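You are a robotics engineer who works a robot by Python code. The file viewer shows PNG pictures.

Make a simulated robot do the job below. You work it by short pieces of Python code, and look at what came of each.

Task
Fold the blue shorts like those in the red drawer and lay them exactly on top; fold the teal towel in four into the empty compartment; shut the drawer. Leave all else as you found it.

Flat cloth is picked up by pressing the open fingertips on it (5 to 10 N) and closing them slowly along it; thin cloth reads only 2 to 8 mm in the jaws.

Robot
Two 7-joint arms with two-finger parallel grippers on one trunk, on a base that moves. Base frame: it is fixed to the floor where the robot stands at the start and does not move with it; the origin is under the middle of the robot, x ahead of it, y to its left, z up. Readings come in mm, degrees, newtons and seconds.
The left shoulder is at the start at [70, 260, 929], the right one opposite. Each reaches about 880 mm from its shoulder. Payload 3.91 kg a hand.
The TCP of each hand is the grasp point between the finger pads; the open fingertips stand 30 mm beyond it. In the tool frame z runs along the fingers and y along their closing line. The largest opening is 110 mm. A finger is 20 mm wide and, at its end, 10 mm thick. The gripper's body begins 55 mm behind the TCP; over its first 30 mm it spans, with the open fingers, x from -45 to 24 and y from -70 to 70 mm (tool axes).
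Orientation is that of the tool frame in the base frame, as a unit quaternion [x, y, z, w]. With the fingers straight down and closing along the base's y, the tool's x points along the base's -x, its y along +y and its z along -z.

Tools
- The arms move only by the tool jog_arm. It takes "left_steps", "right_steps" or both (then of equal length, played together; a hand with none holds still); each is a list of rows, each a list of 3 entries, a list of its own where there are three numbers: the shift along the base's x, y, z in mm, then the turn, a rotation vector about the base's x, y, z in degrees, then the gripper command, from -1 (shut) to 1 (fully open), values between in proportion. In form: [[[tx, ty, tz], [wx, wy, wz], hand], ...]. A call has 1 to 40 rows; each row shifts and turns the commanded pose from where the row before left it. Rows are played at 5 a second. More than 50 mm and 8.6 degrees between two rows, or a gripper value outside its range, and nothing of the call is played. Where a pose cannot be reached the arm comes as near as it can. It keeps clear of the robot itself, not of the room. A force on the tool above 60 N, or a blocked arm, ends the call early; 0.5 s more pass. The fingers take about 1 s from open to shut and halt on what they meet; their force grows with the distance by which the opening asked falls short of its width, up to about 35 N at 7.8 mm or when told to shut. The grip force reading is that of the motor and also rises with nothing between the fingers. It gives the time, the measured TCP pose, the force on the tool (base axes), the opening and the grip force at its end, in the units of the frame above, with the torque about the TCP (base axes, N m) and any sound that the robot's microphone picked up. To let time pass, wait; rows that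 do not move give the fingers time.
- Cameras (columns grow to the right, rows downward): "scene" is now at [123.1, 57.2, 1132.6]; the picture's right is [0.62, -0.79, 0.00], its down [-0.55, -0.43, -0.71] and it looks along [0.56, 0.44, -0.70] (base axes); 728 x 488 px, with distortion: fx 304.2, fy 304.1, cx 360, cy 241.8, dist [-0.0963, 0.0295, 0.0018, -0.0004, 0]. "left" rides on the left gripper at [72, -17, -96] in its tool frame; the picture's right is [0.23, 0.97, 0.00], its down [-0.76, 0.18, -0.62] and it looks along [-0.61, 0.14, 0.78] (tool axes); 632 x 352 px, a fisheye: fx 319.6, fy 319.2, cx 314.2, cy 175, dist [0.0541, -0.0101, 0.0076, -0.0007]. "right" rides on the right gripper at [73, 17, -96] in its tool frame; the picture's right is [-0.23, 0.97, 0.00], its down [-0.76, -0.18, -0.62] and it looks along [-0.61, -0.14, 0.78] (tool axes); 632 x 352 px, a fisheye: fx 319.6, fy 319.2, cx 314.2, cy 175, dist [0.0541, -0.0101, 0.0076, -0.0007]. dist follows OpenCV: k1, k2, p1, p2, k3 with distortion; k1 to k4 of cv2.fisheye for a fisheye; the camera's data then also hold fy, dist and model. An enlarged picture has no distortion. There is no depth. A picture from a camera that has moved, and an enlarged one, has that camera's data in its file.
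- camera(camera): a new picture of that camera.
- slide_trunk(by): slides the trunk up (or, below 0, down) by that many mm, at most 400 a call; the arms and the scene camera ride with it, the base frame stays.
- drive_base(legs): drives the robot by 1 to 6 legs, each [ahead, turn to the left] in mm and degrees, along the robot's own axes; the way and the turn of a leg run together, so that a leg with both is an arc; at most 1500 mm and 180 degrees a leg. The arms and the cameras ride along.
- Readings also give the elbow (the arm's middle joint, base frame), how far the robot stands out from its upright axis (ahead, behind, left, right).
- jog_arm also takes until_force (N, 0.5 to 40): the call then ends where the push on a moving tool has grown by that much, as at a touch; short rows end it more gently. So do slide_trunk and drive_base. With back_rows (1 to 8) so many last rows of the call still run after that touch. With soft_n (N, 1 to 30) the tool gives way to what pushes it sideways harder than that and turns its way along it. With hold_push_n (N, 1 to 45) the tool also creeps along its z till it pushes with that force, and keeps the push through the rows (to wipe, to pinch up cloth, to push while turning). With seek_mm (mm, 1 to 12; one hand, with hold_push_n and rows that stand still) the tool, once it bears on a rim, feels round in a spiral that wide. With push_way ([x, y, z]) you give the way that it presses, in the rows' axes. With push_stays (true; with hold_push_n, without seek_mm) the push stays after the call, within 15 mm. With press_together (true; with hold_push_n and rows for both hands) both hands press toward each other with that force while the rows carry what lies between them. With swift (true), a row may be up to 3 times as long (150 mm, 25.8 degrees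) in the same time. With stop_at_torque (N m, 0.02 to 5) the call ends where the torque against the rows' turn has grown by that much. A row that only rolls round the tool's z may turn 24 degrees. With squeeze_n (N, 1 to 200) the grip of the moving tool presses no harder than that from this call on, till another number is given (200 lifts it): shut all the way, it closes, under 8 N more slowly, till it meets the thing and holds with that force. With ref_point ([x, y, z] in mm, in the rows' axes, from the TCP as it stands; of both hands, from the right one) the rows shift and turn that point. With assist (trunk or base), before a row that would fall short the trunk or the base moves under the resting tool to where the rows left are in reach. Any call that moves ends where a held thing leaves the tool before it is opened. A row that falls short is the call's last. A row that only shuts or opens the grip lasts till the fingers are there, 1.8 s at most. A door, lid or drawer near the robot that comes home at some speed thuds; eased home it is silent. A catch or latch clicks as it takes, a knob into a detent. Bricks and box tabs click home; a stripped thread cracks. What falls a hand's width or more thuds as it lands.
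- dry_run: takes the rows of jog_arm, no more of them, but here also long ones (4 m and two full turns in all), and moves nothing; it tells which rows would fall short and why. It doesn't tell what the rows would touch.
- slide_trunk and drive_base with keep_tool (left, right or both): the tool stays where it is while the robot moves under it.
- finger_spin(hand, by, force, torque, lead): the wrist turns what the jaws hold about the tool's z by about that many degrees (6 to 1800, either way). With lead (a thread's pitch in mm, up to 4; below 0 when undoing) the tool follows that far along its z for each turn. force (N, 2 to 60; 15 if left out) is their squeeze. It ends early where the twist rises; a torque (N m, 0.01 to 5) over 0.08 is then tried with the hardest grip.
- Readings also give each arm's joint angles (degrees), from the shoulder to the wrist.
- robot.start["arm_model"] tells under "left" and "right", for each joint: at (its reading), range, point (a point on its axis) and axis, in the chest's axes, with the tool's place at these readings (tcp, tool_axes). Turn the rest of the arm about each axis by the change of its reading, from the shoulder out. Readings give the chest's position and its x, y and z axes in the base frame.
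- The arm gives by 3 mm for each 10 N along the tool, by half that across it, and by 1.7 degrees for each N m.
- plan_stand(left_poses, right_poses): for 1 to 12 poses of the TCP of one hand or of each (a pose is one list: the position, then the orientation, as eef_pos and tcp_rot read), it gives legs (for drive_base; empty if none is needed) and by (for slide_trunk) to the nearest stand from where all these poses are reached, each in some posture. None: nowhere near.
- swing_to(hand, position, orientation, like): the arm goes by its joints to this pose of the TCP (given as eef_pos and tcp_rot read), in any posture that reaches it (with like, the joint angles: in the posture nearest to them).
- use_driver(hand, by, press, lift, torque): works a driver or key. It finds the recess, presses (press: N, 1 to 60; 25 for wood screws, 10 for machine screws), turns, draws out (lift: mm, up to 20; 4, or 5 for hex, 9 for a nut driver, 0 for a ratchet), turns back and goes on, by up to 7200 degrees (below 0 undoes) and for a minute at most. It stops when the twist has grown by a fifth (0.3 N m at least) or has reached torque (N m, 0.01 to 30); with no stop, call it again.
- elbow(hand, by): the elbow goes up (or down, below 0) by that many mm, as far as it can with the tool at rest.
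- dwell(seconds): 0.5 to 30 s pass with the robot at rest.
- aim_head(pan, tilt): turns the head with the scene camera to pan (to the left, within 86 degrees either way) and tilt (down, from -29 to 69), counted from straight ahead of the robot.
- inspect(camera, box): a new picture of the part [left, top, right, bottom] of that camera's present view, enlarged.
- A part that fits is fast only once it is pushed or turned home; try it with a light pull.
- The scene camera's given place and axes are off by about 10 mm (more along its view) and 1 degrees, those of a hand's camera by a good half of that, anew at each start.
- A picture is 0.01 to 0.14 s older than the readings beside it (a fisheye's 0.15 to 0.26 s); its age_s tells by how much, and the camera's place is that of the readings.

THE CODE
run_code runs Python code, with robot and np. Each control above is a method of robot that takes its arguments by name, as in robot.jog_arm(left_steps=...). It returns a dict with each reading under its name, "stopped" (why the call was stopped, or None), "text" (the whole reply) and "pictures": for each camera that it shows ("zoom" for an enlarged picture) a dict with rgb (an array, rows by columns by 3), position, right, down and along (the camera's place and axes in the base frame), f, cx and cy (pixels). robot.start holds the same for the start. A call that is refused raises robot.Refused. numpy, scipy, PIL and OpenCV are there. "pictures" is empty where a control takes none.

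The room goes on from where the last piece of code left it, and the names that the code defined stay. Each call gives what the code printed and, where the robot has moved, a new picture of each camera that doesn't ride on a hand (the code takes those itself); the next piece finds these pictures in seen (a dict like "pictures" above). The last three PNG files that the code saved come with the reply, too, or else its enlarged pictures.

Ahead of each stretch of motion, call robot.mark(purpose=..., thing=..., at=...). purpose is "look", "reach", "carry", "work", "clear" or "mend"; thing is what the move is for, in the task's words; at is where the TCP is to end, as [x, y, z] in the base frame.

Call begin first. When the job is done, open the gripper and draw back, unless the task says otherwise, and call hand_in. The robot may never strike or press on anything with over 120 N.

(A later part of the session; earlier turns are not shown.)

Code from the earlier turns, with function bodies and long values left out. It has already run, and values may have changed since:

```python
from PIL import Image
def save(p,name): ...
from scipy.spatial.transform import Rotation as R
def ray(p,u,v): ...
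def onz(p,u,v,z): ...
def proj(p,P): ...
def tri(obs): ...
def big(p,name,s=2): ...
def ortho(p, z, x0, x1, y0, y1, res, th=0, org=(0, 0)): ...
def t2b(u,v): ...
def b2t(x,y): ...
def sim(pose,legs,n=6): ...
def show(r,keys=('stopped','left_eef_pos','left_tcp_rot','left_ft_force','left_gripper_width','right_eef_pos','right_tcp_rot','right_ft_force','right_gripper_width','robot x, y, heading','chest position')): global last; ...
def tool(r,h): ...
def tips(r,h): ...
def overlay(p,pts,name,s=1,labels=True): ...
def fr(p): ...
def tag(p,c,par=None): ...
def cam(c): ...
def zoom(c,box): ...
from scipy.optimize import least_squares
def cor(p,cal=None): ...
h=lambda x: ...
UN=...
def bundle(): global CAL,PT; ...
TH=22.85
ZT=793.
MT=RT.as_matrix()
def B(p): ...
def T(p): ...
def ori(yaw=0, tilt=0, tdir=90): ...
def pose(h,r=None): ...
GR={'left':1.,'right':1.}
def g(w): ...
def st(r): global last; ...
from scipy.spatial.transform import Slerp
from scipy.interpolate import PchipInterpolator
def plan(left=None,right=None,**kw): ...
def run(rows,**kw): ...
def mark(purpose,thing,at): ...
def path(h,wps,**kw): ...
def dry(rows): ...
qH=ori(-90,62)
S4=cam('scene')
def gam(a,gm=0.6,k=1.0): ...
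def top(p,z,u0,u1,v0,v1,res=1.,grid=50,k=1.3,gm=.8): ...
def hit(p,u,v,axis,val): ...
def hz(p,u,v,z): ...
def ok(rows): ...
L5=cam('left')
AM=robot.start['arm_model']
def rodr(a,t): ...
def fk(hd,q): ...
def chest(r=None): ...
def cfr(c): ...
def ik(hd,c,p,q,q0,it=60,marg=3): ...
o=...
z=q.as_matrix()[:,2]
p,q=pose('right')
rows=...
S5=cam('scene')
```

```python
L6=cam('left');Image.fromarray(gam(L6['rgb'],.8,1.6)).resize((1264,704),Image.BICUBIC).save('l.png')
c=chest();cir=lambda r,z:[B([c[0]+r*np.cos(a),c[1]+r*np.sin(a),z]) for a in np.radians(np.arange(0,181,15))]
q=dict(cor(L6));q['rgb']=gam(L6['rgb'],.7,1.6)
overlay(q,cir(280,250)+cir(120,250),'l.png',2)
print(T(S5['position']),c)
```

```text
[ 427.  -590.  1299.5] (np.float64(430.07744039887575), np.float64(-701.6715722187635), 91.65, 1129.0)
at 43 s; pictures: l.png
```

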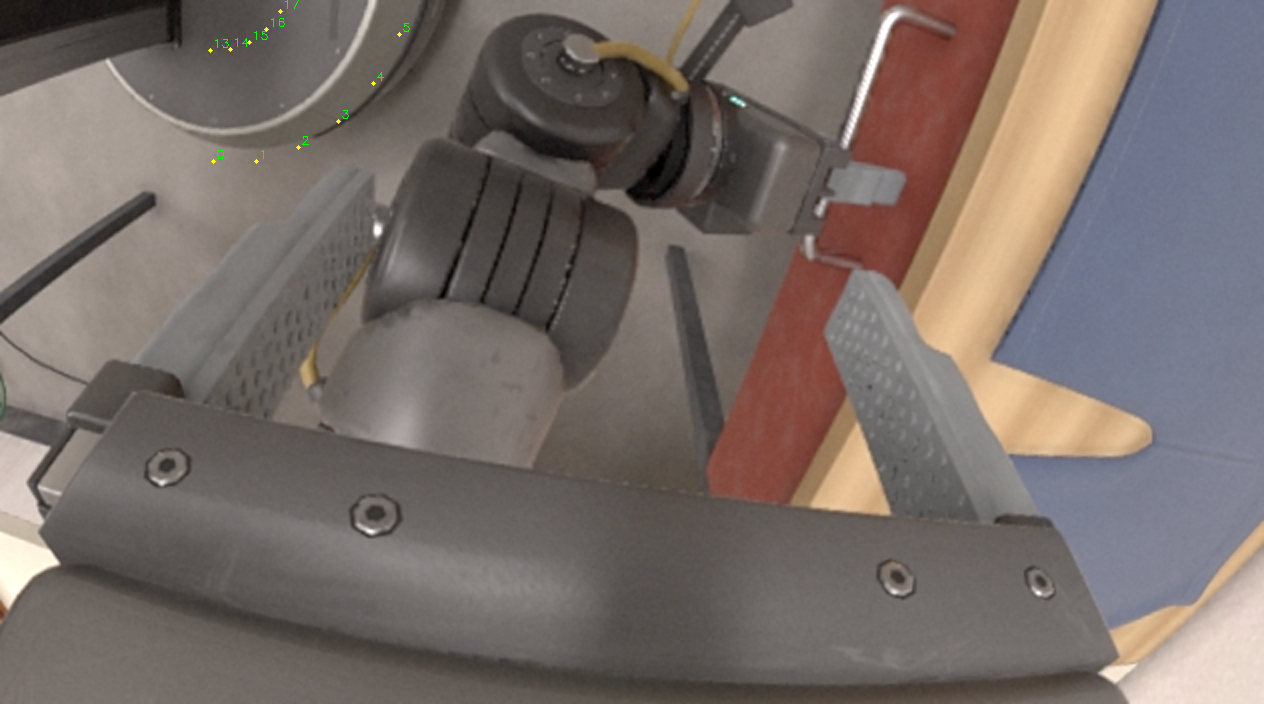

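```python
def segd(a,b,c,d):
    t=np.linspace(0,1,12)[:,None];A=a+t*(b-a);C=c+t*(d-c);return np.min(np.linalg.norm(A[:,None]-C[None],axis=2))
def caps(hd,pts,q):
    M=q.as_matrix();tcp=pts[7];camp=tcp+M@np.array([72,-17 if hd=='left' else 17,-96])
    return [(pts[1],pts[3],62),(pts[3],pts[5],55),(pts[5],tcp-100*M[:,2],50),(tcp-70*M[:,2]-45*M[:,1],tcp-70*M[:,2]+45*M[:,1],38),(tcp-50*M[:,2],tcp+20*M[:,2],20),(camp,camp,30)]
def clear(A,Bc): return min(segd(a,b,c,d)-r-s for a,b,r in A for c,d,s in Bc)
def tipTCP(tip,q): return np.array(tip,float)-30*q.as_matrix()[:,2]
def arc(x0,x1,v,n=6,hf=.75):
    c=(x0+x1)/2;r=(x1-x0)/2
    return [[c-r*np.cos(a),v,ZT+3+hf*abs(r)*np.sin(a)] for a in np.linspace(0,np.pi,n+1)]
Q0={'left':robot.start['left_joint angles'],'right':robot.start['right_joint angles']}
def seed(hd,yaw):
    x=np.array([110,20,-120,80,-50,30,150.]) if hd=='left' else np.array([110,20,-120,80,-50,30,-150.])
    x[6]+=yaw if hd=='left' else -yaw
    x[6]=(x[6]+180)%360-180
    return x
import time
res=[];t0=time.time()
for u0 in(400,470,540):
 for hd0 in(65,80,95):
  for z in(1150,1280):
   for tw in (25,38):
    c=(u0,-190,hd0,z);xl=seed('left',180);xr=seed('right',180);worst=0;cl=1e9
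    ql=ori(180,tw);qr=ori(180,0)
    for a,b in zip(arc(362,730,505,4),arc(245,845,90,4)):
        xl,e1,pl=ik('left',c,tipTCP(a,ql),ql,xl);xr,e2,pr=ik('right',c,tipTCP(b,qr),qr,xr)
        worst=max(worst,e1,e2);cl=min(cl,clear(caps('left',pl,ql),caps('right',pr,qr)))
    print(c,tw,round(worst),round(cl),np.round(xl).astype(int),np.round(xr).astype(int))
print(time.time()-t0)
```

```text
(400, -190, 65, 1150) 25 112 79 [  91  -20 -144   32  -46   17    4] [  93   43 -108  119  -75   -6  -40]
(400, -190, 65, 1150) 38 112 76 [ 69 -20 -55  19 -20 -65 -89] [  93   43 -108  119  -75   -6  -40]
(400, -190, 65, 1280) 25 290 127 [  74  -20 -144   21  -38    8   -1] [  75   40 -108  104  -66  -18  -53]
(400, -190, 65, 1280) 38 290 117 [  38    4  -61   82    1  -93 -106] [  75   40 -108  104  -66  -18  -53]
(400, -190, 80, 1150) 25 150 41 [  94  -20 -144   48  -19    9    6] [ 115   58 -143  133  -58  -10  -34]
(400, -190, 80, 1150) 38 142 44 [ 88 -20 -67  12 -81 -46  15] [ 115   58 -143  133  -58  -10  -34]
(400, -190, 80, 1280) 25 138 75 [  78  -20 -144   39  -17    0   -3] [  91   53 -142  118  -42  -21  -45]
(400, -190, 80, 1280) 38 144 75 [  27  -20    6   43   52 -112 -169] [  91   53 -142  118  -42  -21  -45]
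(400, -190, 95, 1150) 25 223 -2 [  92  -20 -144   57    3    1   -3] [ 126   92 -141  141  -81  -12  -37]
(400, -190, 95, 1150) 38 351 21 [ 94 -20 -68   5 -81 -34  29] [ 126   92 -141  141  -81  -12  -37]
(400, -190, 95, 1280) 25 240 0 [  79  -20 -144   49    1    0   -2] [  89   79 -143  125  -41  -28  -51]
(400, -190, 95, 1280) 38 457 32 [ 32 -20 144   5  32 -68 -45] [  89   79 -143  125  -41  -28  -51]
(470, -190, 65, 1150) 25 154 70 [  88  -20 -137   24  -60   15   -8] [  90   34 -104  125  -78   -8  -25]
(470, -190, 65, 1150) 38 154 68 [  89  -15 -130   42  -61  -10    1] [  90   34 -104  125  -78   -8  -25]
(470, -190, 65, 1280) 25 413 64 [  72  -20 -144   15  -46   12   -7] [  -9   16  -28  118   36 -112  151]
(470, -190, 65, 1280) 38 413 43 [ 64 -18 -83   8 -32 -42 -62] [  -9   16  -28  118   36 -112  151]
(470, -190, 80, 1150) 25 106 63 [  96  -20 -144   49  -28   11    6] [ 113   43 -144  139  -52  -15  -17]
(470, -190, 80, 1150) 38 106 64 [ 86 -20 -69  11 -81 -49  -5] [ 113   43 -144  139  -52  -15  -17]
(470, -190, 80, 1280) 25 197 94 [  79  -20 -144   38  -25    2   -3] [  89   42 -142  123  -43  -26  -30]
(470, -190, 80, 1280) 38 277 94 [  34  -20  -35   50   20  -83 -140] [  89   42 -142  123  -43  -26  -30]
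(470, -190, 95, 1150) 25 173 -16 [  95  -20 -144   57   -4    3   -2] [ 115   73 -144  141  -64  -12  -25]
(470, -190, 95, 1150) 38 248 0 [  48  -20  -20   50  -20 -111 -113] [ 115   73 -144  141  -64  -12  -25]
(470, -190, 95, 1280) 25 182 19 [  78  -20 -144   48   -4   -4  -13] [  84   65 -141  131  -42  -36  -34]
(470, -190, 95, 1280) 38 297 31 [  28  -20  -63   67   73  -90 -169] [  84   65 -141  131  -42  -36  -34]
(540, -190, 65, 1150) 25 200 70 [  95   -2 -128   58  -59   -2    1] [  90   23 -104  129  -79   -9  -10]
(540, -190, 65, 1150) 38 200 68 [  94   -3 -127   67  -62  -20    9] [  90   23 -104  129  -79   -9  -10]
(540, -190, 65, 1280) 25 216 120 [  77   -8 -129   36  -51   -4  -10] [  74   22 -110  113  -71  -24  -26]
(540, -190, 65, 1280) 38 216 118 [  75   -5 -124   46  -52  -27   -7] [  74   22 -110  113  -71  -24  -26]
(540, -190, 80, 1150) 25 151 65 [ 66 -20 -39  29 -34 -72 -97] [ 111   26 -144  141  -45  -17   -2]
(540, -190, 80, 1150) 38 151 66 [ 78 -20 -92  31 -59 -40 -39] [ 111   26 -144  141  -45  -17   -2]
(540, -190, 80, 1280) 25 324 110 [  78  -20 -144   36  -34    4   -5] [  70   39 -110  125  -71  -32  -16]
(540, -190, 80, 1280) 38 324 99 [ 56 -20 -65  21 -12 -55 -96] [  70   39 -110  125  -71  -32  -16]
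(540, -190, 95, 1150) 25 125 7 [  97  -20 -144   58  -12    5   -2] [ 108   52 -144  141  -53  -12   -9]
(540, -190, 95, 1150) 38 209 22 [ 63 -20  17   5 -25 -32 169] [ 108   52 -144  141  -53  -12   -9]
(540, -190, 95, 1280) 25 134 39 [  79  -20 -144   47  -11   -3  -13] [  81   48 -140  135  -46  -42  -13]
(540, -190, 95, 1280) 38 415 49 [  28  -20  -38   57   68 -104 -169] [  81   48 -140  135  -46  -42  -13]
3.32875394821167
at 43 s; pictures: none, as the robot has not moved
```

```python
def ikb(hd,c,p,q,x0=None,tries=4,marg=4):
    best=None;lim=np.array(AM[hd]['range'])
    seeds=[x0] if x0 is not None else []
    for s in ([100,20,-120,80,-50,30],[70,10,-90,60,-50,-30],[120,-10,-130,90,-40,40],[60,40,-70,90,-60,-30])[:tries]:
        b=None
        for j7 in(-150,-90,-30,30,90,150):
            x=np.array(s+[j7],float);o,M=cfr(c);e=R.from_matrix((M.T@q.as_matrix())@fk(hd,x)[1].T).magnitude()
            if b is None or e<b[0]:b=(e,x)
        seeds.append(b[1])
    for s in seeds:
        x,e,pts=ik(hd,c,p,q,s,it=50,marg=marg)
        if best is None or e<best[1]:best=(x,e,pts)
        if e<1:break
    return best
def evalpair(c,a,ql,b,qr):
    xl,e1,pl=ikb('left',c,tipTCP(a,ql),ql);xr,e2,pr=ikb('right',c,tipTCP(b,qr),qr)
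    return round(e1),round(e2),round(clear(caps('left',pl,ql),caps('right',pr,qr))),np.round(xl).astype(int).tolist(),np.round(xr).astype(int).tolist()
W0=[365,495,ZT];H0=[250,95,ZT];W1=[725,495,ZT];H1=[840,95,ZT]
t0=time.time()
for u0,v0 in((300,-250),(370,-230),(440,-230)):
  for z in(1130,1230):
    for hd0 in(50,60,70,80,90):
        c=(u0,v0,hd0,z)
        s=evalpair(c,W0,ori(180,28),H0,ori(180,0));e=evalpair(c,W1,ori(180,38,50),H1,ori(180,0))
        print(c,'S',s[:3],'E',e[:3],s[4] if s[1]<2 else '',e[3] if e[0]<2 else '')
print(time.time()-t0)
```

```text
(300, -250, 50, 1130) S (0, 107, 166) E (0, 0, 232)  [89, -3, -139, 33, -33, 8, 8]
(300, -250, 60, 1130) S (0, 72, 140) E (39, 0, 222)  
(300, -250, 70, 1130) S (0, 36, 98) E (84, 0, 236)  
(300, -250, 80, 1130) S (0, 2, 41) E (142, 0, 270)  
(300, -250, 90, 1130) S (0, 0, -26) E (218, 0, 303) [101, -13, -110, 111, -65, 2, 33] 
(300, -250, 50, 1230) S (0, 93, 180) E (13, 0, 233)  
(300, -250, 60, 1230) S (0, 63, 165) E (296, 0, 272)  
(300, -250, 70, 1230) S (0, 32, 124) E (102, 0, 255)  
(300, -250, 80, 1230) S (0, 1, 46) E (160, 0, 269) [75, -19, -105, 90, -80, -14, 9] 
(300, -250, 90, 1230) S (38, 0, 32) E (235, 0, 286) [87, -14, -118, 102, -63, -8, 25] 
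(370, -230, 50, 1130) S (0, 146, 161) E (0, 0, 232)  [97, 12, -134, 65, -33, -10, 11]
(370, -230, 60, 1130) S (0, 114, 160) E (0, 0, 232)  [88, -2, -118, 43, -40, -6, -8]
(370, -230, 70, 1130) S (0, 79, 131) E (20, 0, 239)  
(370, -230, 80, 1130) S (0, 43, 87) E (158, 0, 326)  
(370, -230, 90, 1130) S (0, 9, 33) E (155, 0, 279)  
(370, -230, 50, 1230) S (0, 359, 218) E (0, 0, 232)  [84, 8, -137, 53, -26, -11, 8]
(370, -230, 60, 1230) S (0, 98, 173) E (0, 0, 232)  [72, -14, -130, 11, -30, 7, -11]
(370, -230, 70, 1230) S (0, 69, 157) E (39, 0, 236)  
(370, -230, 80, 1230) S (0, 38, 115) E (101, 0, 257)  
(370, -230, 90, 1230) S (0, 7, 42) E (168, 0, 276)  
(440, -230, 50, 1130) S (0, 187, 158) E (0, 0, 232)  [100, 22, -134, 81, -33, -18, 10]
(440, -230, 60, 1130) S (0, 158, 164) E (0, 0, 232)  [91, 11, -117, 65, -39, -16, -5]
(440, -230, 70, 1130) S (0, 123, 153) E (0, 0, 232)  [88, -6, -118, 45, -38, -5, -12]
(440, -230, 80, 1130) S (0, 85, 117) E (33, 0, 242)  
(440, -230, 90, 1130) S (0, 47, 63) E (101, 0, 257)  
(440, -230, 50, 1230) S (0, 202, 178) E (0, 0, 232)  [88, 19, -136, 70, -24, -20, 6]
(440, -230, 60, 1230) S (0, 138, 190) E (0, 0, 232)  [79, 8, -119, 53, -30, -16, -12]
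(440, -230, 70, 1230) S (0, 109, 167) E (0, 0, 232)  [73, -15, -123, 19, -30, 2, -20]
(440, -230, 80, 1230) S (0, 77, 146) E (48, 0, 239)  
(440, -230, 90, 1230) S (0, 43, 87) E (114, 0, 252)  
3.621270179748535
at 43 s; pictures: none, as the robot has not moved
```

```python
def gfold(m0,uc,u,hs=.88):
    # tip height when contact line is at u
    r=uc-m0;s=abs(u-uc);return max(0,min(r-s,hs*r+ (1-hs)*r*(1-min(1,s/((1-hs)*2*r)))**2*0))
def foldpts(n=10):
    out=[]
    for u in np.linspace(250,840,n+1):
        ul=np.clip(u,393,697)
        out.append(([ul,505,ZT+3+gfold(393,545,ul)],[u,113,ZT+3+gfold(250,545,u)]))
    return out
for c in[(370,-230,70,1130),(400,-230,70,1130),(400,-230,70,1200),(420,-210,75,1170),(380,-210,70,1200),(400,-200,65,1200),(430,-200,75,1220)]:
    xl=xr=None;o=[]
    for i,(a,b) in enumerate(foldpts()):
        ql=ori(180,25+i*1.3);qr=ori(-90,38,180)
        xl,e1,pl=ikb('left',c,tipTCP(a,ql),ql,xl);xr,e2,pr=ikb('right',c,tipTCP(b,qr),qr,xr)
        o.append((round(e1),round(e2),round(clear(caps('left',pl,ql),caps('right',pr,qr)))))
        if i in(0,5,10):print('     ',np.round(xl).astype(int),np.round(xr).astype(int))
    print(c,o)
```

```text
[ 100   15 -126   76  -56   -8   -8] [  82  -11 -103  103  -42  -11  -93]
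      [ 107   -7 -124   52  -66    4   -8] [110  36 -84 123 -54  32 -92]
      [  92  -19 -143   40  -37    1    3] [  91   54 -111   87  -60   38 -163]
(370, -230, 70, 1130) [(0, 0, 142), (0, 0, 125), (0, 0, 139), (0, 0, 148), (0, 0, 141), (0, 0, 131), (0, 0, 114), (34, 0, 131), (67, 0, 183), (57, 0, 213), (67, 0, 262)]
      [ 101   20 -127   80  -55  -10   -9] [  81  -16 -102   99  -43  -11  -93]
      [ 109   -1 -122   61  -66    1   -6] [109  31 -81 124 -54  29 -88]
      [ 70 -19 -47  20 -27 -66 -90] [  88   54 -106   93  -59   34 -158]
(400, -230, 70, 1130) [(0, 0, 138), (0, 0, 117), (0, 0, 128), (0, 0, 149), (0, 0, 143), (0, 0, 135), (0, 0, 123), (0, 0, 121), (49, 0, 168), (49, 0, 207), (42, 0, 218)]
      [  93   18 -128   74  -50  -13  -11] [  72  -16 -108   92  -39  -13 -102]
      [ 101   -1 -123   60  -63   -5   -6] [103  31 -88 126 -51  20 -93]
      [  84  -19 -143   34  -38   -3   -1] [  82   51 -110   86  -52   33 -162]
(400, -230, 70, 1200) [(0, 0, 174), (0, 0, 147), (0, 0, 145), (0, 0, 149), (0, 0, 145), (0, 0, 138), (0, 0, 121), (5, 0, 121), (56, 0, 169), (56, 0, 208), (55, 0, 247)]
      [  96   15 -127   78  -52  -12  -10] [  75  -14 -106  100  -41  -18  -93]
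      [ 105   -5 -121   63  -64   -4   -5] [106  35 -83 135 -51  19 -81]
      [  91  -19 -143   47  -34   -5    3] [  81   64 -104  101  -54   27 -156]
(420, -210, 75, 1170) [(0, 0, 160), (0, 0, 132), (0, 0, 134), (0, 0, 150), (0, 0, 145), (0, 0, 138), (0, 0, 125), (1, 0, 128), (40, 0, 159), (65, 0, 227), (65, 0, 265)]
      [  93   16 -127   77  -52  -15   -7] [  72  -12 -108   98  -39  -16 -101]
      [ 101   -4 -122   60  -65   -6   -3] [104  36 -89 131 -50  21 -92]
      [  85  -19 -143   39  -36   -5    2] [  83   54 -112   87  -52   34 -164]
(380, -210, 70, 1200) [(0, 0, 179), (0, 0, 155), (0, 0, 150), (0, 0, 153), (0, 0, 148), (0, 0, 141), (0, 0, 125), (23, 0, 135), (65, 0, 183), (65, 0, 223), (65, 0, 261)]
      [  94   27 -128   88  -52  -20   -3] [  69  -19 -107   93  -42  -15 -104]
      [ 104    7 -121   76  -67  -12    5] [100  27 -83 128 -55  20 -92]
      [ 69 -18 -67  14 -31 -54 -73] [  79   47 -105   86  -57   31 -164]
(400, -200, 65, 1200) [(0, 0, 181), (0, 0, 151), (0, 0, 146), (0, 0, 156), (0, 0, 152), (0, 0, 147), (0, 0, 141), (0, 0, 121), (0, 0, 136), (0, 0, 170), (0, 0, 207)]
      [  91   16 -128   77  -48  -16  -11] [  68  -15 -109   94  -38  -20 -100]
      [ 100   -3 -121   66  -63  -10   -4] [101  34 -88 138 -50  10 -82]
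      [  85  -19 -143   44  -34   -9    1] [  75   62 -107   99  -48   24 -158]
(430, -200, 75, 1220) [(0, 0, 176), (0, 0, 154), (0, 0, 147), (0, 0, 152), (0, 0, 147), (0, 0, 142), (0, 0, 131), (0, 0, 126), (62, 0, 183), (62, 0, 223), (62, 0, 261)]
at 43 s; pictures: none, as the robot has not moved
```

```python
def relpose(cfrom,cto,p,q):
    o1,M1=cfr(cfrom);o2,M2=cfr(cto);Md=M2@M1.T
    return o2+Md@(np.array(p,float)-o1),R.from_matrix(Md)*q
C1=(400,-200,65,1200)
qL=ori(180,25);qR=ori(-90,38,180)
pl,ql=relpose(C1,chest(),tipTCP([378,470,ZT+190],qL),qL)
pr,qr=relpose(C1,chest(),tipTCP([320,110,ZT+190],qR),qR)
print(pl,pr)
p,q=pose('right');z=q.as_matrix()[:,2]
back=plan(right=[(p-75*z,q)])
rows=plan(left=[(pl,ql,g(36))],right=[(p-75*z,q,g(44)),([440,-230,840],Slerp([0,1],R.concatenate([q,qr]))(.5)),(pr,qr,g(36))])
dry(rows)
def solve_legs(a,b):
    def f(x):
        e=sim(a,[[x[0],x[1]],[x[2],x[3]]])[-1];return [e[0]-b[0],e[1]-b[1],(e[2]-b[2])*10,(x[0]-x[2])*.02]
    d=np.hypot(b[0]-a[0],b[1]-a[1])/2*np.sign((b[0]-a[0])*np.cos(np.radians(a[2]))+(b[1]-a[1])*np.sin(np.radians(a[2])))
    x=least_squares(f,[d,0,d,0]).x;return [[float(x[0]),float(x[1])],[float(x[2]),float(x[3])]]
def basepose(): return (*b2t(*last['robot x, y, heading'][:2]),last['robot x, y, heading'][2]-TH)
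print(solve_legs(basepose(),C1[:3]))
```

```text
[ 115.6 -124.   939.2] [ 236.  -452.2  935.6]
17 rows: right hand would fall short: row 7, 8, 9, 10, 11, 12, 13, 14, 15, 16, 17 (row 7: joint 5, 7 at its end (1 is at the shoulder); short by 26.0 mm and 7.0 degrees; another posture of the arm reaches the last pose; with assist the robot looks for a place from which the rows are in reach)
[[256.6328011590908, 17.115602966238576], [256.6328011590908, -43.76560296623854]]
at 43 s; pictures: scene
```

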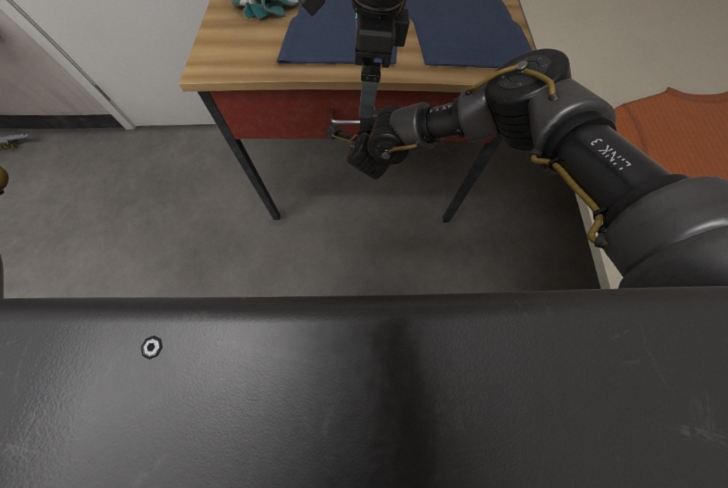

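```python
V={'a':[(p-75*z,q,g(44)),([400,-200,900],ori(-90,35)),(pr,qr,g(36))],
   'b':[(p-75*z,q,g(44)),([330,-230,850],ori(-63,50,150)),(pr,qr,g(36))],
   'c':[(p-75*z,q,g(44)),([380,-170,900],ori(-110,35,130)),(pr,qr,g(36))],
   'd':[(p-75*z,q,g(44)),([330,-200,900],ori(-90,45,130)),([280,-330,960],ori(-80,38,185)),(pr,qr,g(36))]}
for k,v in V.items():
    print(k);dry(plan(left=[(pl,ql,g(36))],right=v))
xb,e,_=ikb('right',chest(),p-110*z,q,last['right_joint angles']);xt,e2,_=ikb('right',chest(),pr,qr,[90,-10,-105,100,-45,-10,-95]);print(xb,e,xt,e2)
o,M=cfr(chest())
for s in np.linspace(0,1,6):
    P,Rm,pts,_=fk('right',xb+(xt-xb)*s);print(o+M@P,o+M@pts[3])
```

```text
a
17 rows: right hand would fall short: row 6, 7, 8, 9, 10, 11, 12, 13, 14, 15, 16, 17 (row 6: the arm would meet the robot's body; short by 24.0 mm and 3.0 degrees; another posture of the arm reaches the last pose; with assist the robot looks for a place from which the rows are in reach)
b
15 rows: every row is in reach
c
19 rows: right hand would fall short: row 8, 9, 10, 11, 12, 13, 14, 15, 16, 17, 18, 19 (row 8: the arm would meet the robot's body; short by 27.0 mm and 7.0 degrees; another posture of the arm reaches the last pose; with assist the robot looks for a place from which the rows are in reach)
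d
16 rows: right hand would fall short: row 7, 8, 9, 10, 11, 12, 13, 14, 15, 16 (row 7: the arm would meet the robot's body; short by 42.0 mm and 7.0 degrees; another posture of the arm reaches the last pose; with assist the robot looks for a place from which the rows are in reach)
[  65.5   10.2 -104.4   97.4  -39.2  -89.5 -125.2] 0.06502131624139892 [ 95.9  -9.5 -92.  115.9 -47.4  -3.3 -79.3] 0.06005373549096868
[ 451.7 -132.9  753.4] [ 716.2 -282.9  965.5]
[ 360.8 -155.9  791.9] [ 689.3 -266.2 1003.2]
[ 285.8 -207.8  835.3] [ 662.5 -255.5 1043.2]
[ 236.9 -282.1  876.7] [ 636.  -251.1 1084.3]
[ 220.1 -367.9  910.8] [ 610.  -252.9 1125.6]
[ 236.1 -452.2  935.7] [ 584.5 -261.1 1165.9]
at 43 s; pictures: scene
```

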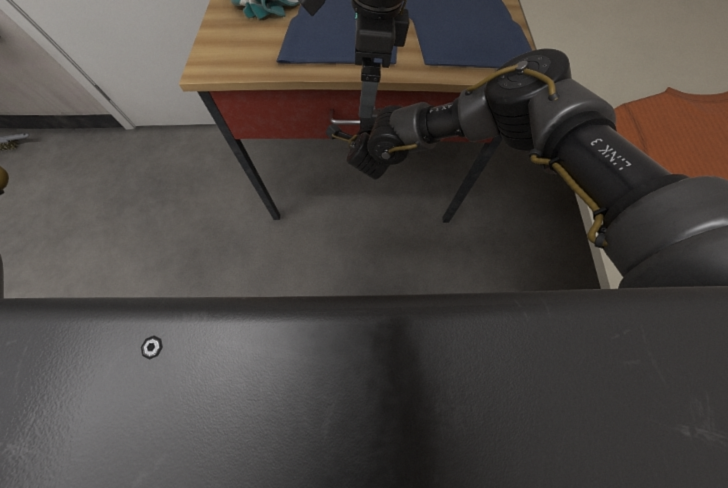

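```python
mark('reach','blue shorts',[250,113,ZT+30])
r=run(plan(left=[(pl,ql,g(36))],right=V['b']))
r=robot.slide_trunk(by=71);st(r)
def rel(wps,c): return [relpose(c,chest(),w[0],w[1])+tuple(w[2:]) for w in wps]
def foldwps(n=10,tl=0):
    Lw=[];Rw=[]
    for i,(a,b) in enumerate(foldpts(n)):
        s=max(0,i/n-.4)/.6
        ql_=R.from_euler('y',-tl*s,degrees=True)*ori(180,25+13*i/n);Lw.append((tipTCP(a,ql_),ql_));Rw.append((tipTCP(b,qR),qR))
    return Lw,Rw
def sync(Lw,Rw,sub=3,gl=None,gr=None):
    # equal-length waypoint lists played in step
    out={}
    for hd,W in(('left',Lw),('right',Rw)):
        if W is None: continue
        p0,q0=pose(hd);P=np.array([p0]+[w[0] for w in W]);Q=R.concatenate([q0]+[w[1] for w in W])
        G=[GR[hd]]
        for w in W:G.append(w[2] if len(w)>2 else G[-1])
        subs=[sub]*len(W) if np.isscalar(sub) else sub
        s=np.concatenate([[0]]+[i+np.arange(1,k+1)/k for i,k in enumerate(subs)])
        pp=PchipInterpolator(np.arange(len(P)),P)(s);qq=Slerp(np.arange(len(P)),Q)(s);gg=np.interp(s,np.arange(len(P)),G)
        out[hd+'_steps']=[[(MT@(pp[i+1]-pp[i])).tolist(),(MT@(qq[i+1]*qq[i].inv()).as_rotvec(degrees=True)).tolist(),float(gg[i+1])] for i in range(len(s)-1)]
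    return out
for C in (C1,(385,-200,67,1200),(400,-200,68,1200)):
  for tl in (0,15):
    Lw,Rw=foldwps(10,tl);print(C,tl);dry(sync(rel(Lw,C),rel(Rw,C),[5]+[3]*10))
Image.fromarray(gam(cam('left')['rgb'],.8,1.6)).resize((1264,704),Image.BICUBIC).save('l.png')
```

```text
t 46.9 stopped None base [ 431.7 -701.8] 91.7 chest z 1129.4
  left [ 114.6 -122.8  937.2] z [-0.19, 0.38, -0.91] y [0.89, 0.45, 0.0] F [-0.5  0.1 -1.2] w 36.0 gf 0.1 J [119, 31, -127, 108, -66, -7, 8]
  right [ 236.4 -451.9  935.7] z [-0.55, -0.28, -0.79] y [-0.45, 0.89, -0.0] F [-0.8 -0.4 -0.1] w 37.6 gf 0.0 J [92, -10, -88, 116, -53, -4, -80]
   ["left joints allow a turn about the tool's z of: [180.0, -160.0]", "right joints allow a turn about the tool's z of: [250.0, -90.0]"]
t 48.4 stopped None base [ 431.7 -701.8] 91.7 chest z 1199.0
  left [ 114.4 -122.1 1007.7] z [-0.19, 0.38, -0.91] y [0.89, 0.45, 0.0] F [-0.6  0.4 -1.5] w 36.0 gf 0.0 J [119, 30, -128, 108, -65, -7, 8]
  right [ 235.7 -451.9 1005.7] z [-0.55, -0.28, -0.79] y [-0.45, 0.89, -0.0] F [-0.7 -0.6 -0.2] w 37.6 gf 0.0 J [93, -10, -89, 116, -52, -4, -80]
(400, -200, 65, 1200) 0
35 rows: left hand would fall short: row 27, 28, 29, 30, 31, 32, 33, 34, 35 (row 27: joint 2, 3 at its end (1 is at the shoulder); short by 6.0 mm and 0.0 degrees; the last pose is in reach with the trunk moved by -350.0 mm; with assist the robot looks for a place from which the rows are in reach)
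(400, -200, 65, 1200) 15
35 rows: every row is in reach
(385, -200, 67, 1200) 0
35 rows: left hand would fall short: row 28, 29, 30, 31, 32, 33, 34, 35 (row 28: joint 2 at its end (1 is at the shoulder); short by 10.0 mm and 0.0 degrees; the last pose is in reach with the trunk moved by -400.0 mm; with assist the robot looks for a place from which the rows are in reach)
(385, -200, 67, 1200) 15
35 rows: every row is in reach
(400, -200, 68, 1200) 0
35 rows: left hand would fall short: row 26, 29, 30, 31, 32, 33, 34, 35 (row 26: joint 2 at its end (1 is at the shoulder); short by 9.0 mm and 0.0 degrees; the last pose is in reach with the trunk moved by -400.0 mm; with assist the robot looks for a place from which the rows are in reach)
(400, -200, 68, 1200) 15
35 rows: every row is in reach
at 48 s; pictures: scene, l.png
```

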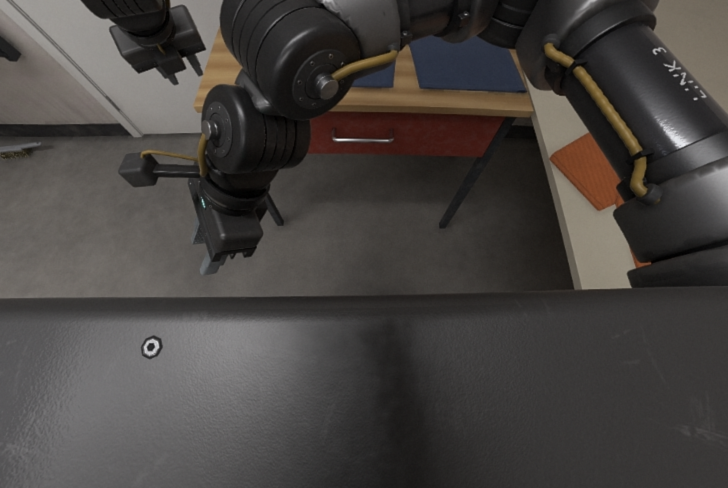

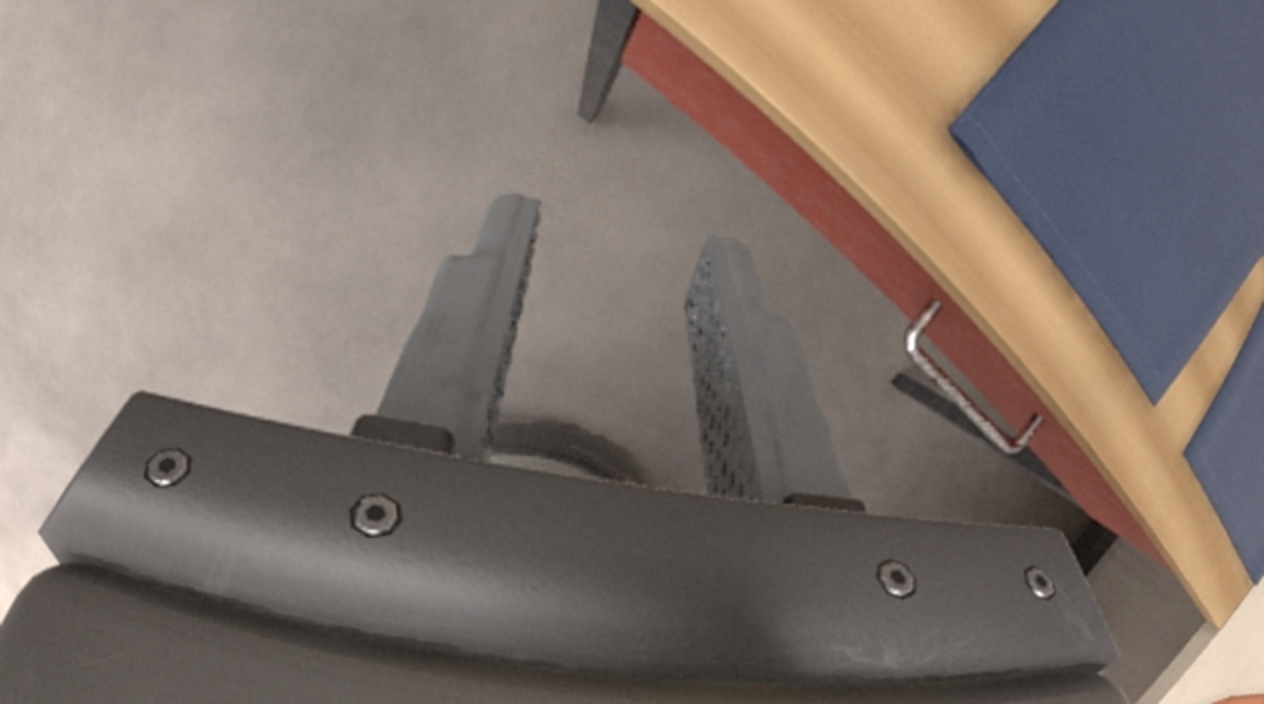

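```python
legs=solve_legs(basepose(),(402,-200,64));print(legs)
mark('reach','blue shorts',[320,110,ZT+215])
r=robot.drive_base(legs=legs);st(r)
robot.aim_head(pan=12,tilt=55)
S6=cam('scene');big(S6,'s.png');L7=cam('left');R7=cam('right')
Image.fromarray(np.hstack([top(L7,798,200,560,300,620,0.5),top(R7,798,150,510,0,320,0.5)])).save('z1.png')
Image.fromarray(gam(np.vstack([L7['rgb'],R7['rgb']]),.8,1.3)).save('z2.png')
```

```text
[[256.92479262790096, 17.157522468944038], [256.92479262790096, -44.80752246894403]]
t 52.4 stopped None base [ 398.5 -203.4] 64.9 chest z 1199.0
  left [ 379.8  458.9 1008.7] z [0.01, 0.42, -0.91] y [1.0, -0.01, 0.0] F [-0.6  0.5 -1.1] w 36.0 gf 0.0 J [119, 31, -128, 108, -65, -7, 7]
  right [ 338.7  110.1 1006.7] z [-0.61, -0.0, -0.79] y [0.0, 1.0, -0.0] F [-1.1 -0.3  0. ] w 37.6 gf 0.0 J [93, -10, -89, 116, -52, -4, -80]
at 54 s; pictures: scene, s.png, z1.png, z2.png
```

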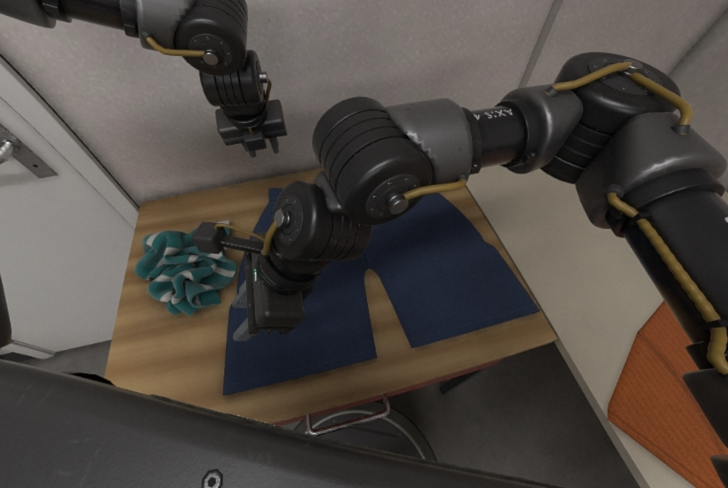

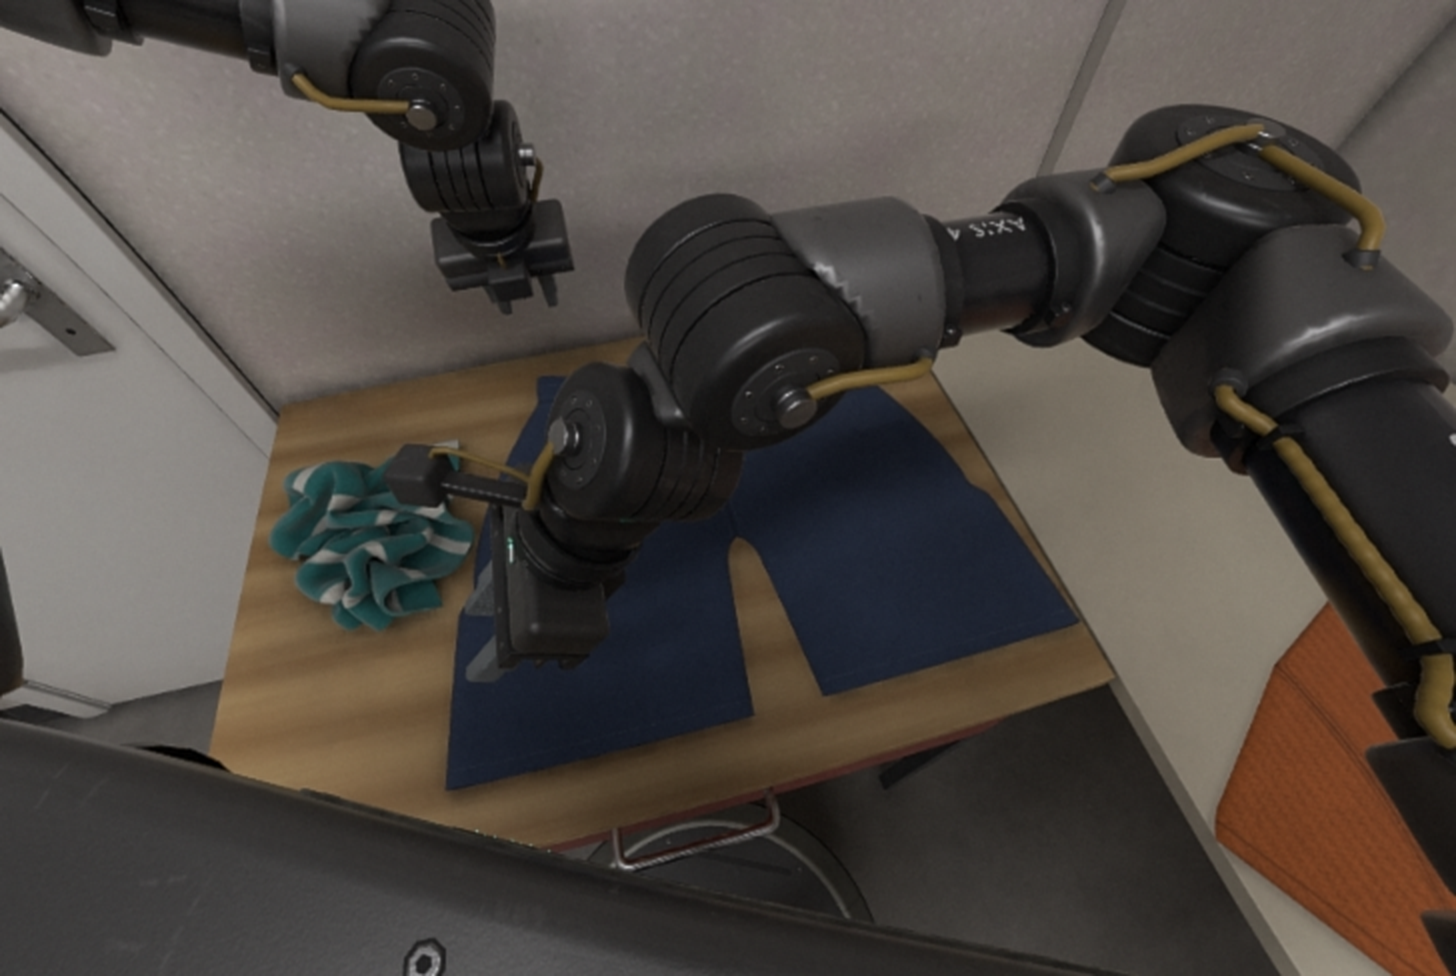

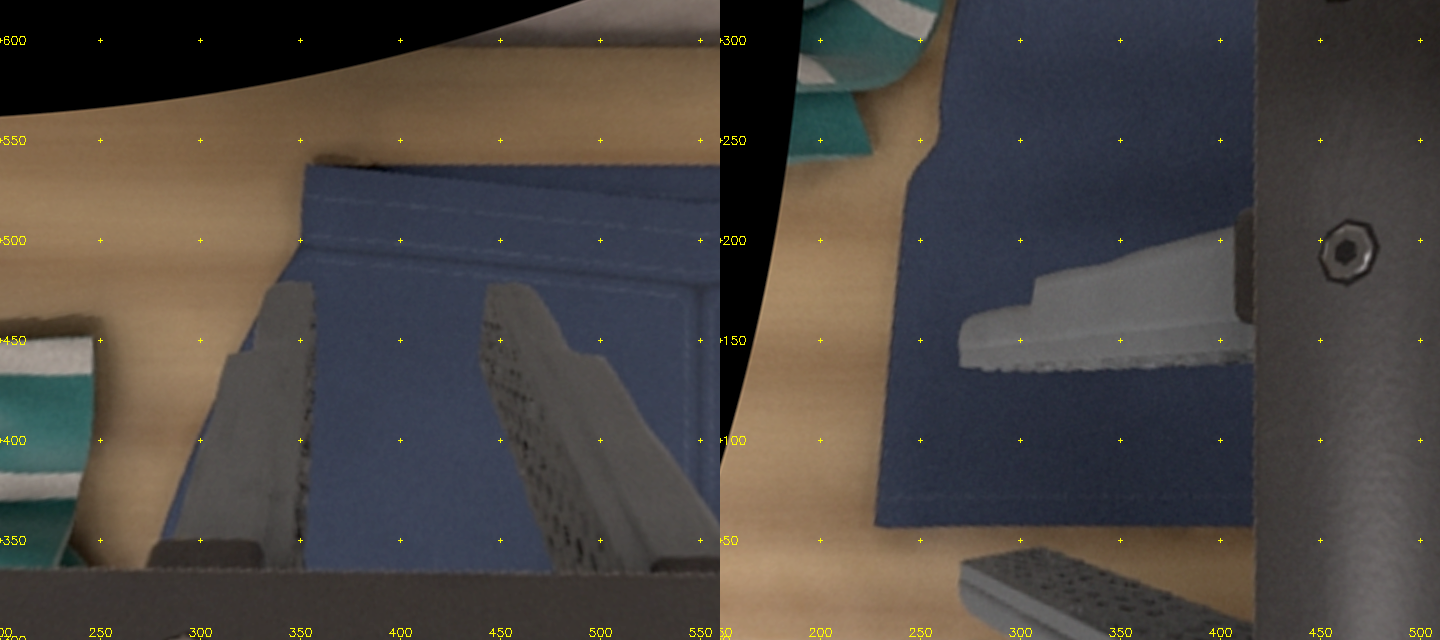

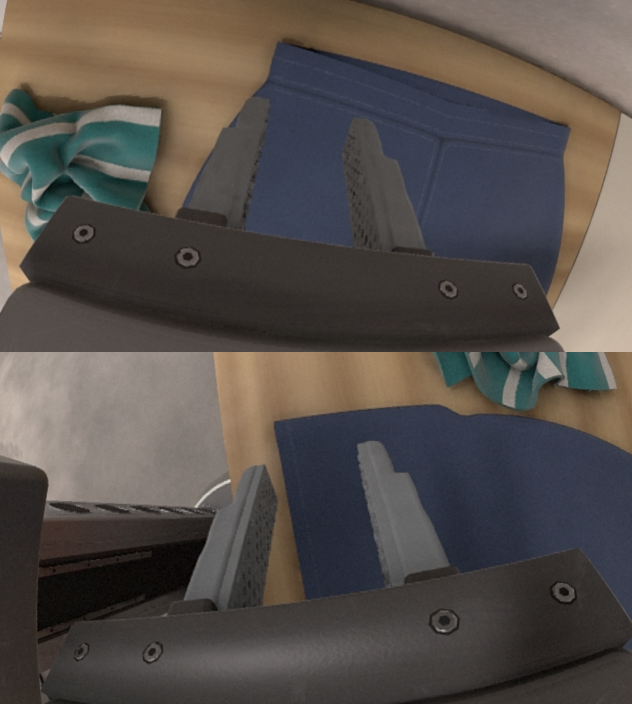

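```python
def lowTCP(pt,q):
    # TCP for which the lowest fingertip edge (centre of the two fingers) is at pt
    M=q.as_matrix();s=-np.sign(M[2,0]) if abs(M[2,0])>.05 else 0
    return np.array(pt,float)-30*M[:,2]-s*10*M[:,0]
def lowpt(hd):
    p,q=pose(hd);return p-(lowTCP([0,0,0],q))
def pinch_rows(w0,shift,pre=3,stepw=5.5):
    n=max(2,int(round(w0/stepw)));rows=[[[0,0,0],[0,0,0],g(w0)]]*pre
    for i in range(n): rows.append([(MT@(np.array(shift,float)/n)).tolist(),[0,0,0],g(w0*(1-(i+1)/n))])
    return rows+[[[0,0,0],[0,0,0],-1]]*2
mark('reach','blue shorts',lowTCP([254,94,800],qR))
r=run(plan(left=[(lowTCP([386,505,850],qL),qL,g(40)),(lowTCP([386,508,810],qL),)],right=[(lowTCP([262,94,850],qR),qR,g(40)),(lowTCP([254,94,810],qR),)],step=40))
print(lowpt('left'),lowpt('right'))
r=run({'right_steps':[[[0,0,0],[0,0,0],g(40)]]*5},hold_push_n=7,push_way=[0,0,-1])
print(lowpt('right'))
Image.fromarray(gam(np.vstack([cam('left')['rgb'],cam('right')['rgb']]),.8,1.5)).resize((948,1056),Image.BICUBIC).save('z2.png')
```

```text
t 55.2 stopped None base [ 398.5 -203.4] 64.9 chest z 1198.6
  left [387.  504.8 841. ] z [0.0, 0.42, -0.91] y [1.0, 0.0, 0.0] F [-0.4 -0.  -1.2] w 39.0 gf 0.0 J [94, 30, -123, 88, -56, -20, -7]
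  right [265.1  94.3 839.4] z [-0.62, -0.0, -0.79] y [0.0, 1.0, -0.0] F [-0.6 -0.3  0.1] w 40.8 gf 0.2 J [73, -20, -107, 99, -41, -17, -97]
   ["left joints allow a turn about the tool's z of: [170.0, -190.0]", "right joints allow a turn about the tool's z of: [160.0, -80.0]"]
[387.  508.4 809.6] [254.4  94.3 809.7]
t 56.4 stopped None base [ 398.5 -203.4] 64.9 chest z 1198.8
  left [387.1 504.6 841.6] z [0.0, 0.42, -0.91] y [1.0, 0.0, 0.0] F [-0.4  0.3 -1.1] w 39.0 gf 0.1 J [94, 30, -123, 88, -56, -20, -7]
  right [265.5  94.6 831.8] z [-0.62, 0.0, -0.78] y [0.0, 1.0, -0.0] F [ 0.2 -0.3  6.8] w 39.6 gf 0.0 J [72, -20, -108, 98, -40, -17, -99]
   ["right joints allow a turn about the tool's z of: [160.0, -80.0]"]
[254.6  94.6 802.1]
at 56 s; pictures: scene, z2.png
```

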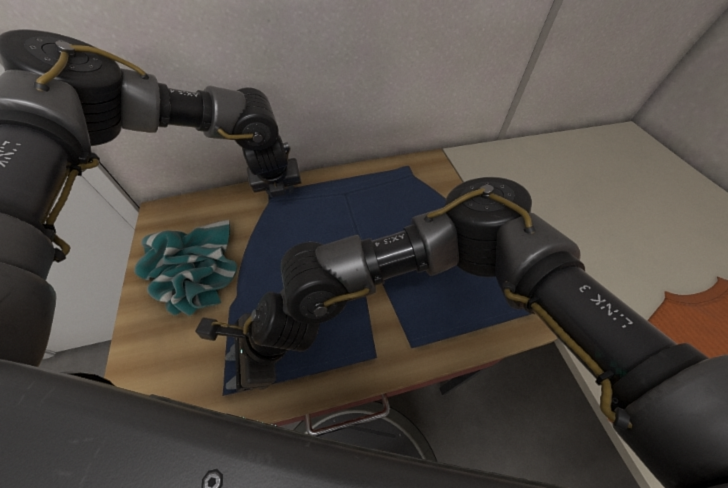

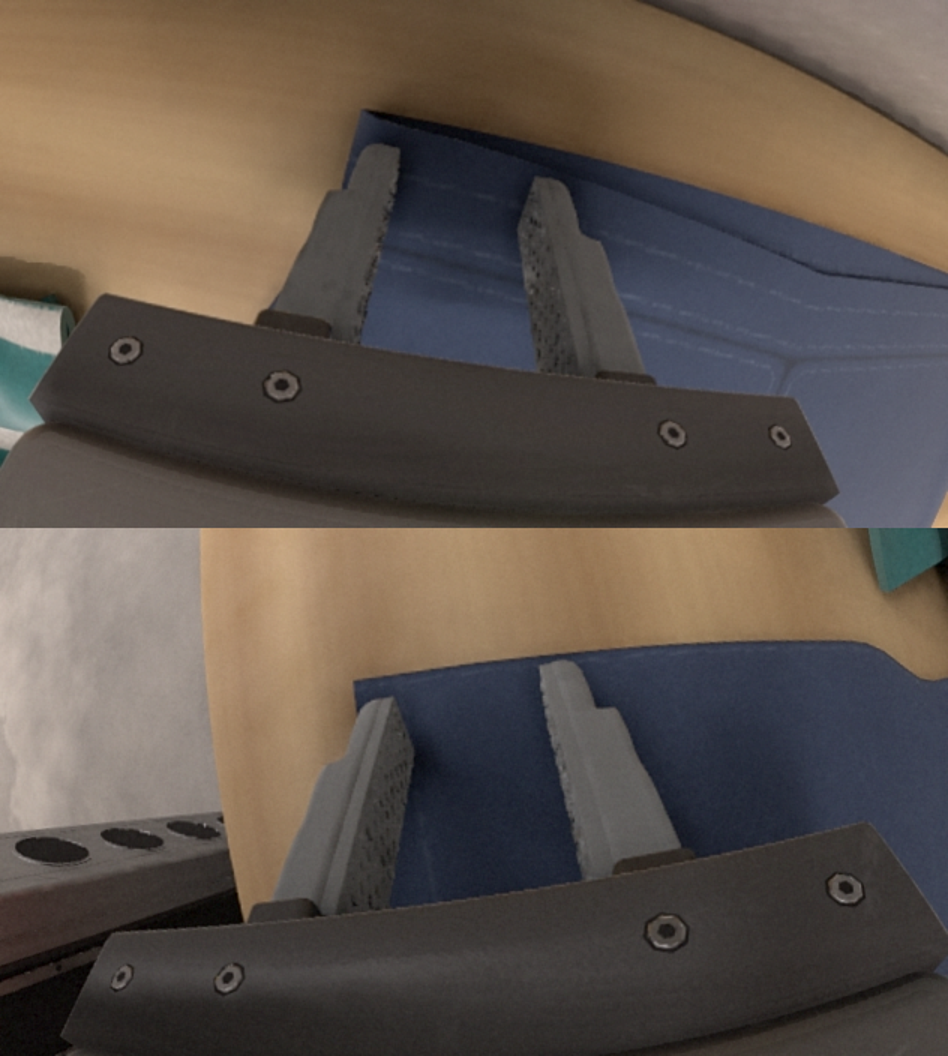

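```python
ZT=799.
r=run({'right_steps':pinch_rows(40,[0,17,0],pre=0)},hold_push_n=7,push_way=[0,0,-1]);print(lowpt('right'))
r=run({'left_steps':pinch_rows(40,[17,0,0],pre=5)},hold_push_n=7,push_way=[0,0,-1]);print(lowpt('left'))
def hands(name='z2.png'):
    global LL,RR
    LL=cam('left');RR=cam('right')
    Image.fromarray(gam(np.vstack([LL['rgb'],RR['rgb']]),.8,1.5)).resize((948,1056),Image.BICUBIC).save(name)
hands()
```

```text
t 58.4 stopped None base [ 398.5 -203.4] 64.9 chest z 1198.6
  left [387.  504.5 841.5] z [0.0, 0.42, -0.91] y [1.0, 0.0, 0.0] F [-0.5  0.3 -1. ] w 39.0 gf 0.0 J [94, 30, -123, 88, -56, -20, -7]
  right [265.4 109.8 831.8] z [-0.62, -0.0, -0.78] y [0.0, 1.0, -0.01] F [-1.5 -1.7  6.9] w 6.4 gf 4.0 J [72, -20, -108, 95, -40, -14, -100]
   ["right joints allow a turn about the tool's z of: [150.0, -70.0]"]
[254.5 109.6 802.1]
t 61.4 stopped None base [ 398.5 -203.4] 64.9 chest z 1198.6
  left [402.5 504.  834.3] z [0.0, 0.43, -0.9] y [1.0, -0.0, 0.0] F [-3.2 -0.7  6.9] w 7.2 gf 11.1 J [93, 28, -122, 85, -56, -20, -7]
  right [265.3 109.7 831.8] z [-0.62, 0.0, -0.78] y [0.0, 1.0, -0.0] F [-0.5 -0.5  6.9] w 6.4 gf 3.3 J [72, -20, -108, 95, -40, -14, -100]
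   ["left joints allow a turn about the tool's z of: [170.0, -200.0]"]
[402.5 507.7 802.9]
at 61 s; pictures: scene, z2.png
```

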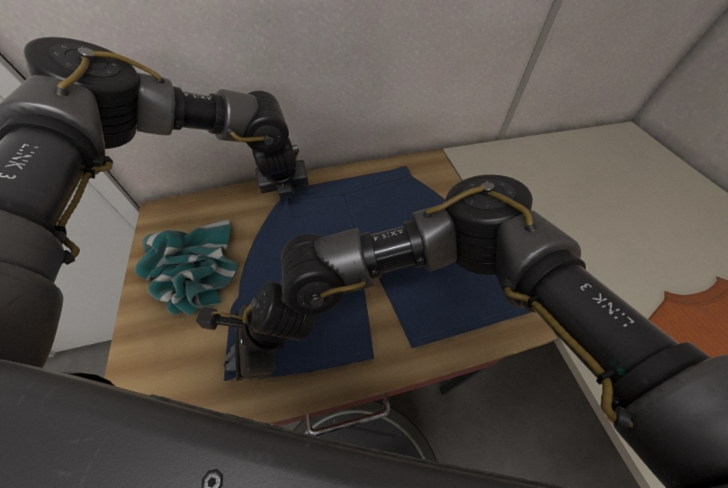

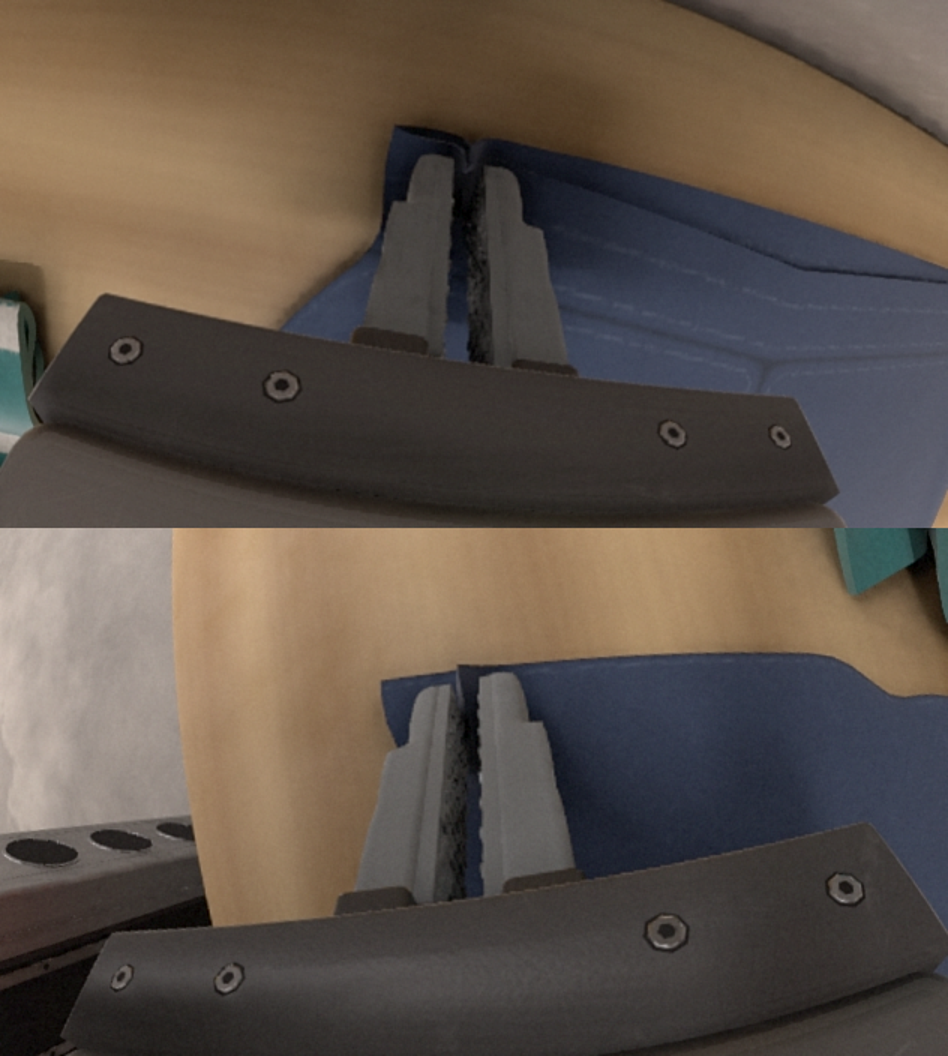

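```python
def tri_h(r,s,k=.86):
    # rounded triangle: r half-width, s distance from the fold line
    a=2*(1-k)*r
    return max(0,r-s) if s>=a else k*r-s*s/(2*a)
Lw=[];Rw=[];N=12
for i in range(1,N+1):
    u=254.5+(836-254.5)*i/N;s=max(0,i/N-.4)/.6
    ul=np.interp(i,[0,2,4,6,8,10,12],[402.5,406,452,546,640,688,691])
    zl=np.interp(i,[0,2,4,6,8,10,11,12],[803,818,865,803+.86*144,870,835,822,816])
    ql_=R.from_euler('y',-15*s,degrees=True)*ori(180,25+13*i/N)
    Lw.append((lowTCP([ul,508,zl],ql_),ql_,-1));Rw.append((lowTCP([u,110,803+max(tri_h(291,abs(u-545)),0)+(12 if i==N else 4 if i==N-1 else 0)],qR),qR,-1))
if ok(sync(Lw,Rw,3)):
    mark('work','blue shorts',Rw[-1][0])
    run(sync(Lw[:6],Rw[:6],3));hands()
    big(cam('scene'),'s.png')
```

```text
36 rows: every row is in reach
t 66.2 stopped None base [ 398.5 -203.4] 64.9 chest z 1199.5
  left [546.  501.2 953.7] z [0.03, 0.52, -0.85] y [1.0, 0.0, 0.04] F [-0.4 -0.4 -2. ] w 5.8 gf 6.1 J [101, 10, -116, 75, -68, -14, 1]
  right [ 556.9  111.4 1080.3] z [-0.61, -0.0, -0.79] y [-0.0, 1.0, -0.0] F [-0.7  0.2 -0.9] w 3.6 gf 34.9 J [102, 26, -85, 128, -52, 20, -91]
   ["left joints allow a turn about the tool's z of: [190.0, -180.0]", "right joints allow a turn about the tool's z of: [260.0, -80.0]"]
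at 67 s; pictures: scene, z2.png, s.png
```

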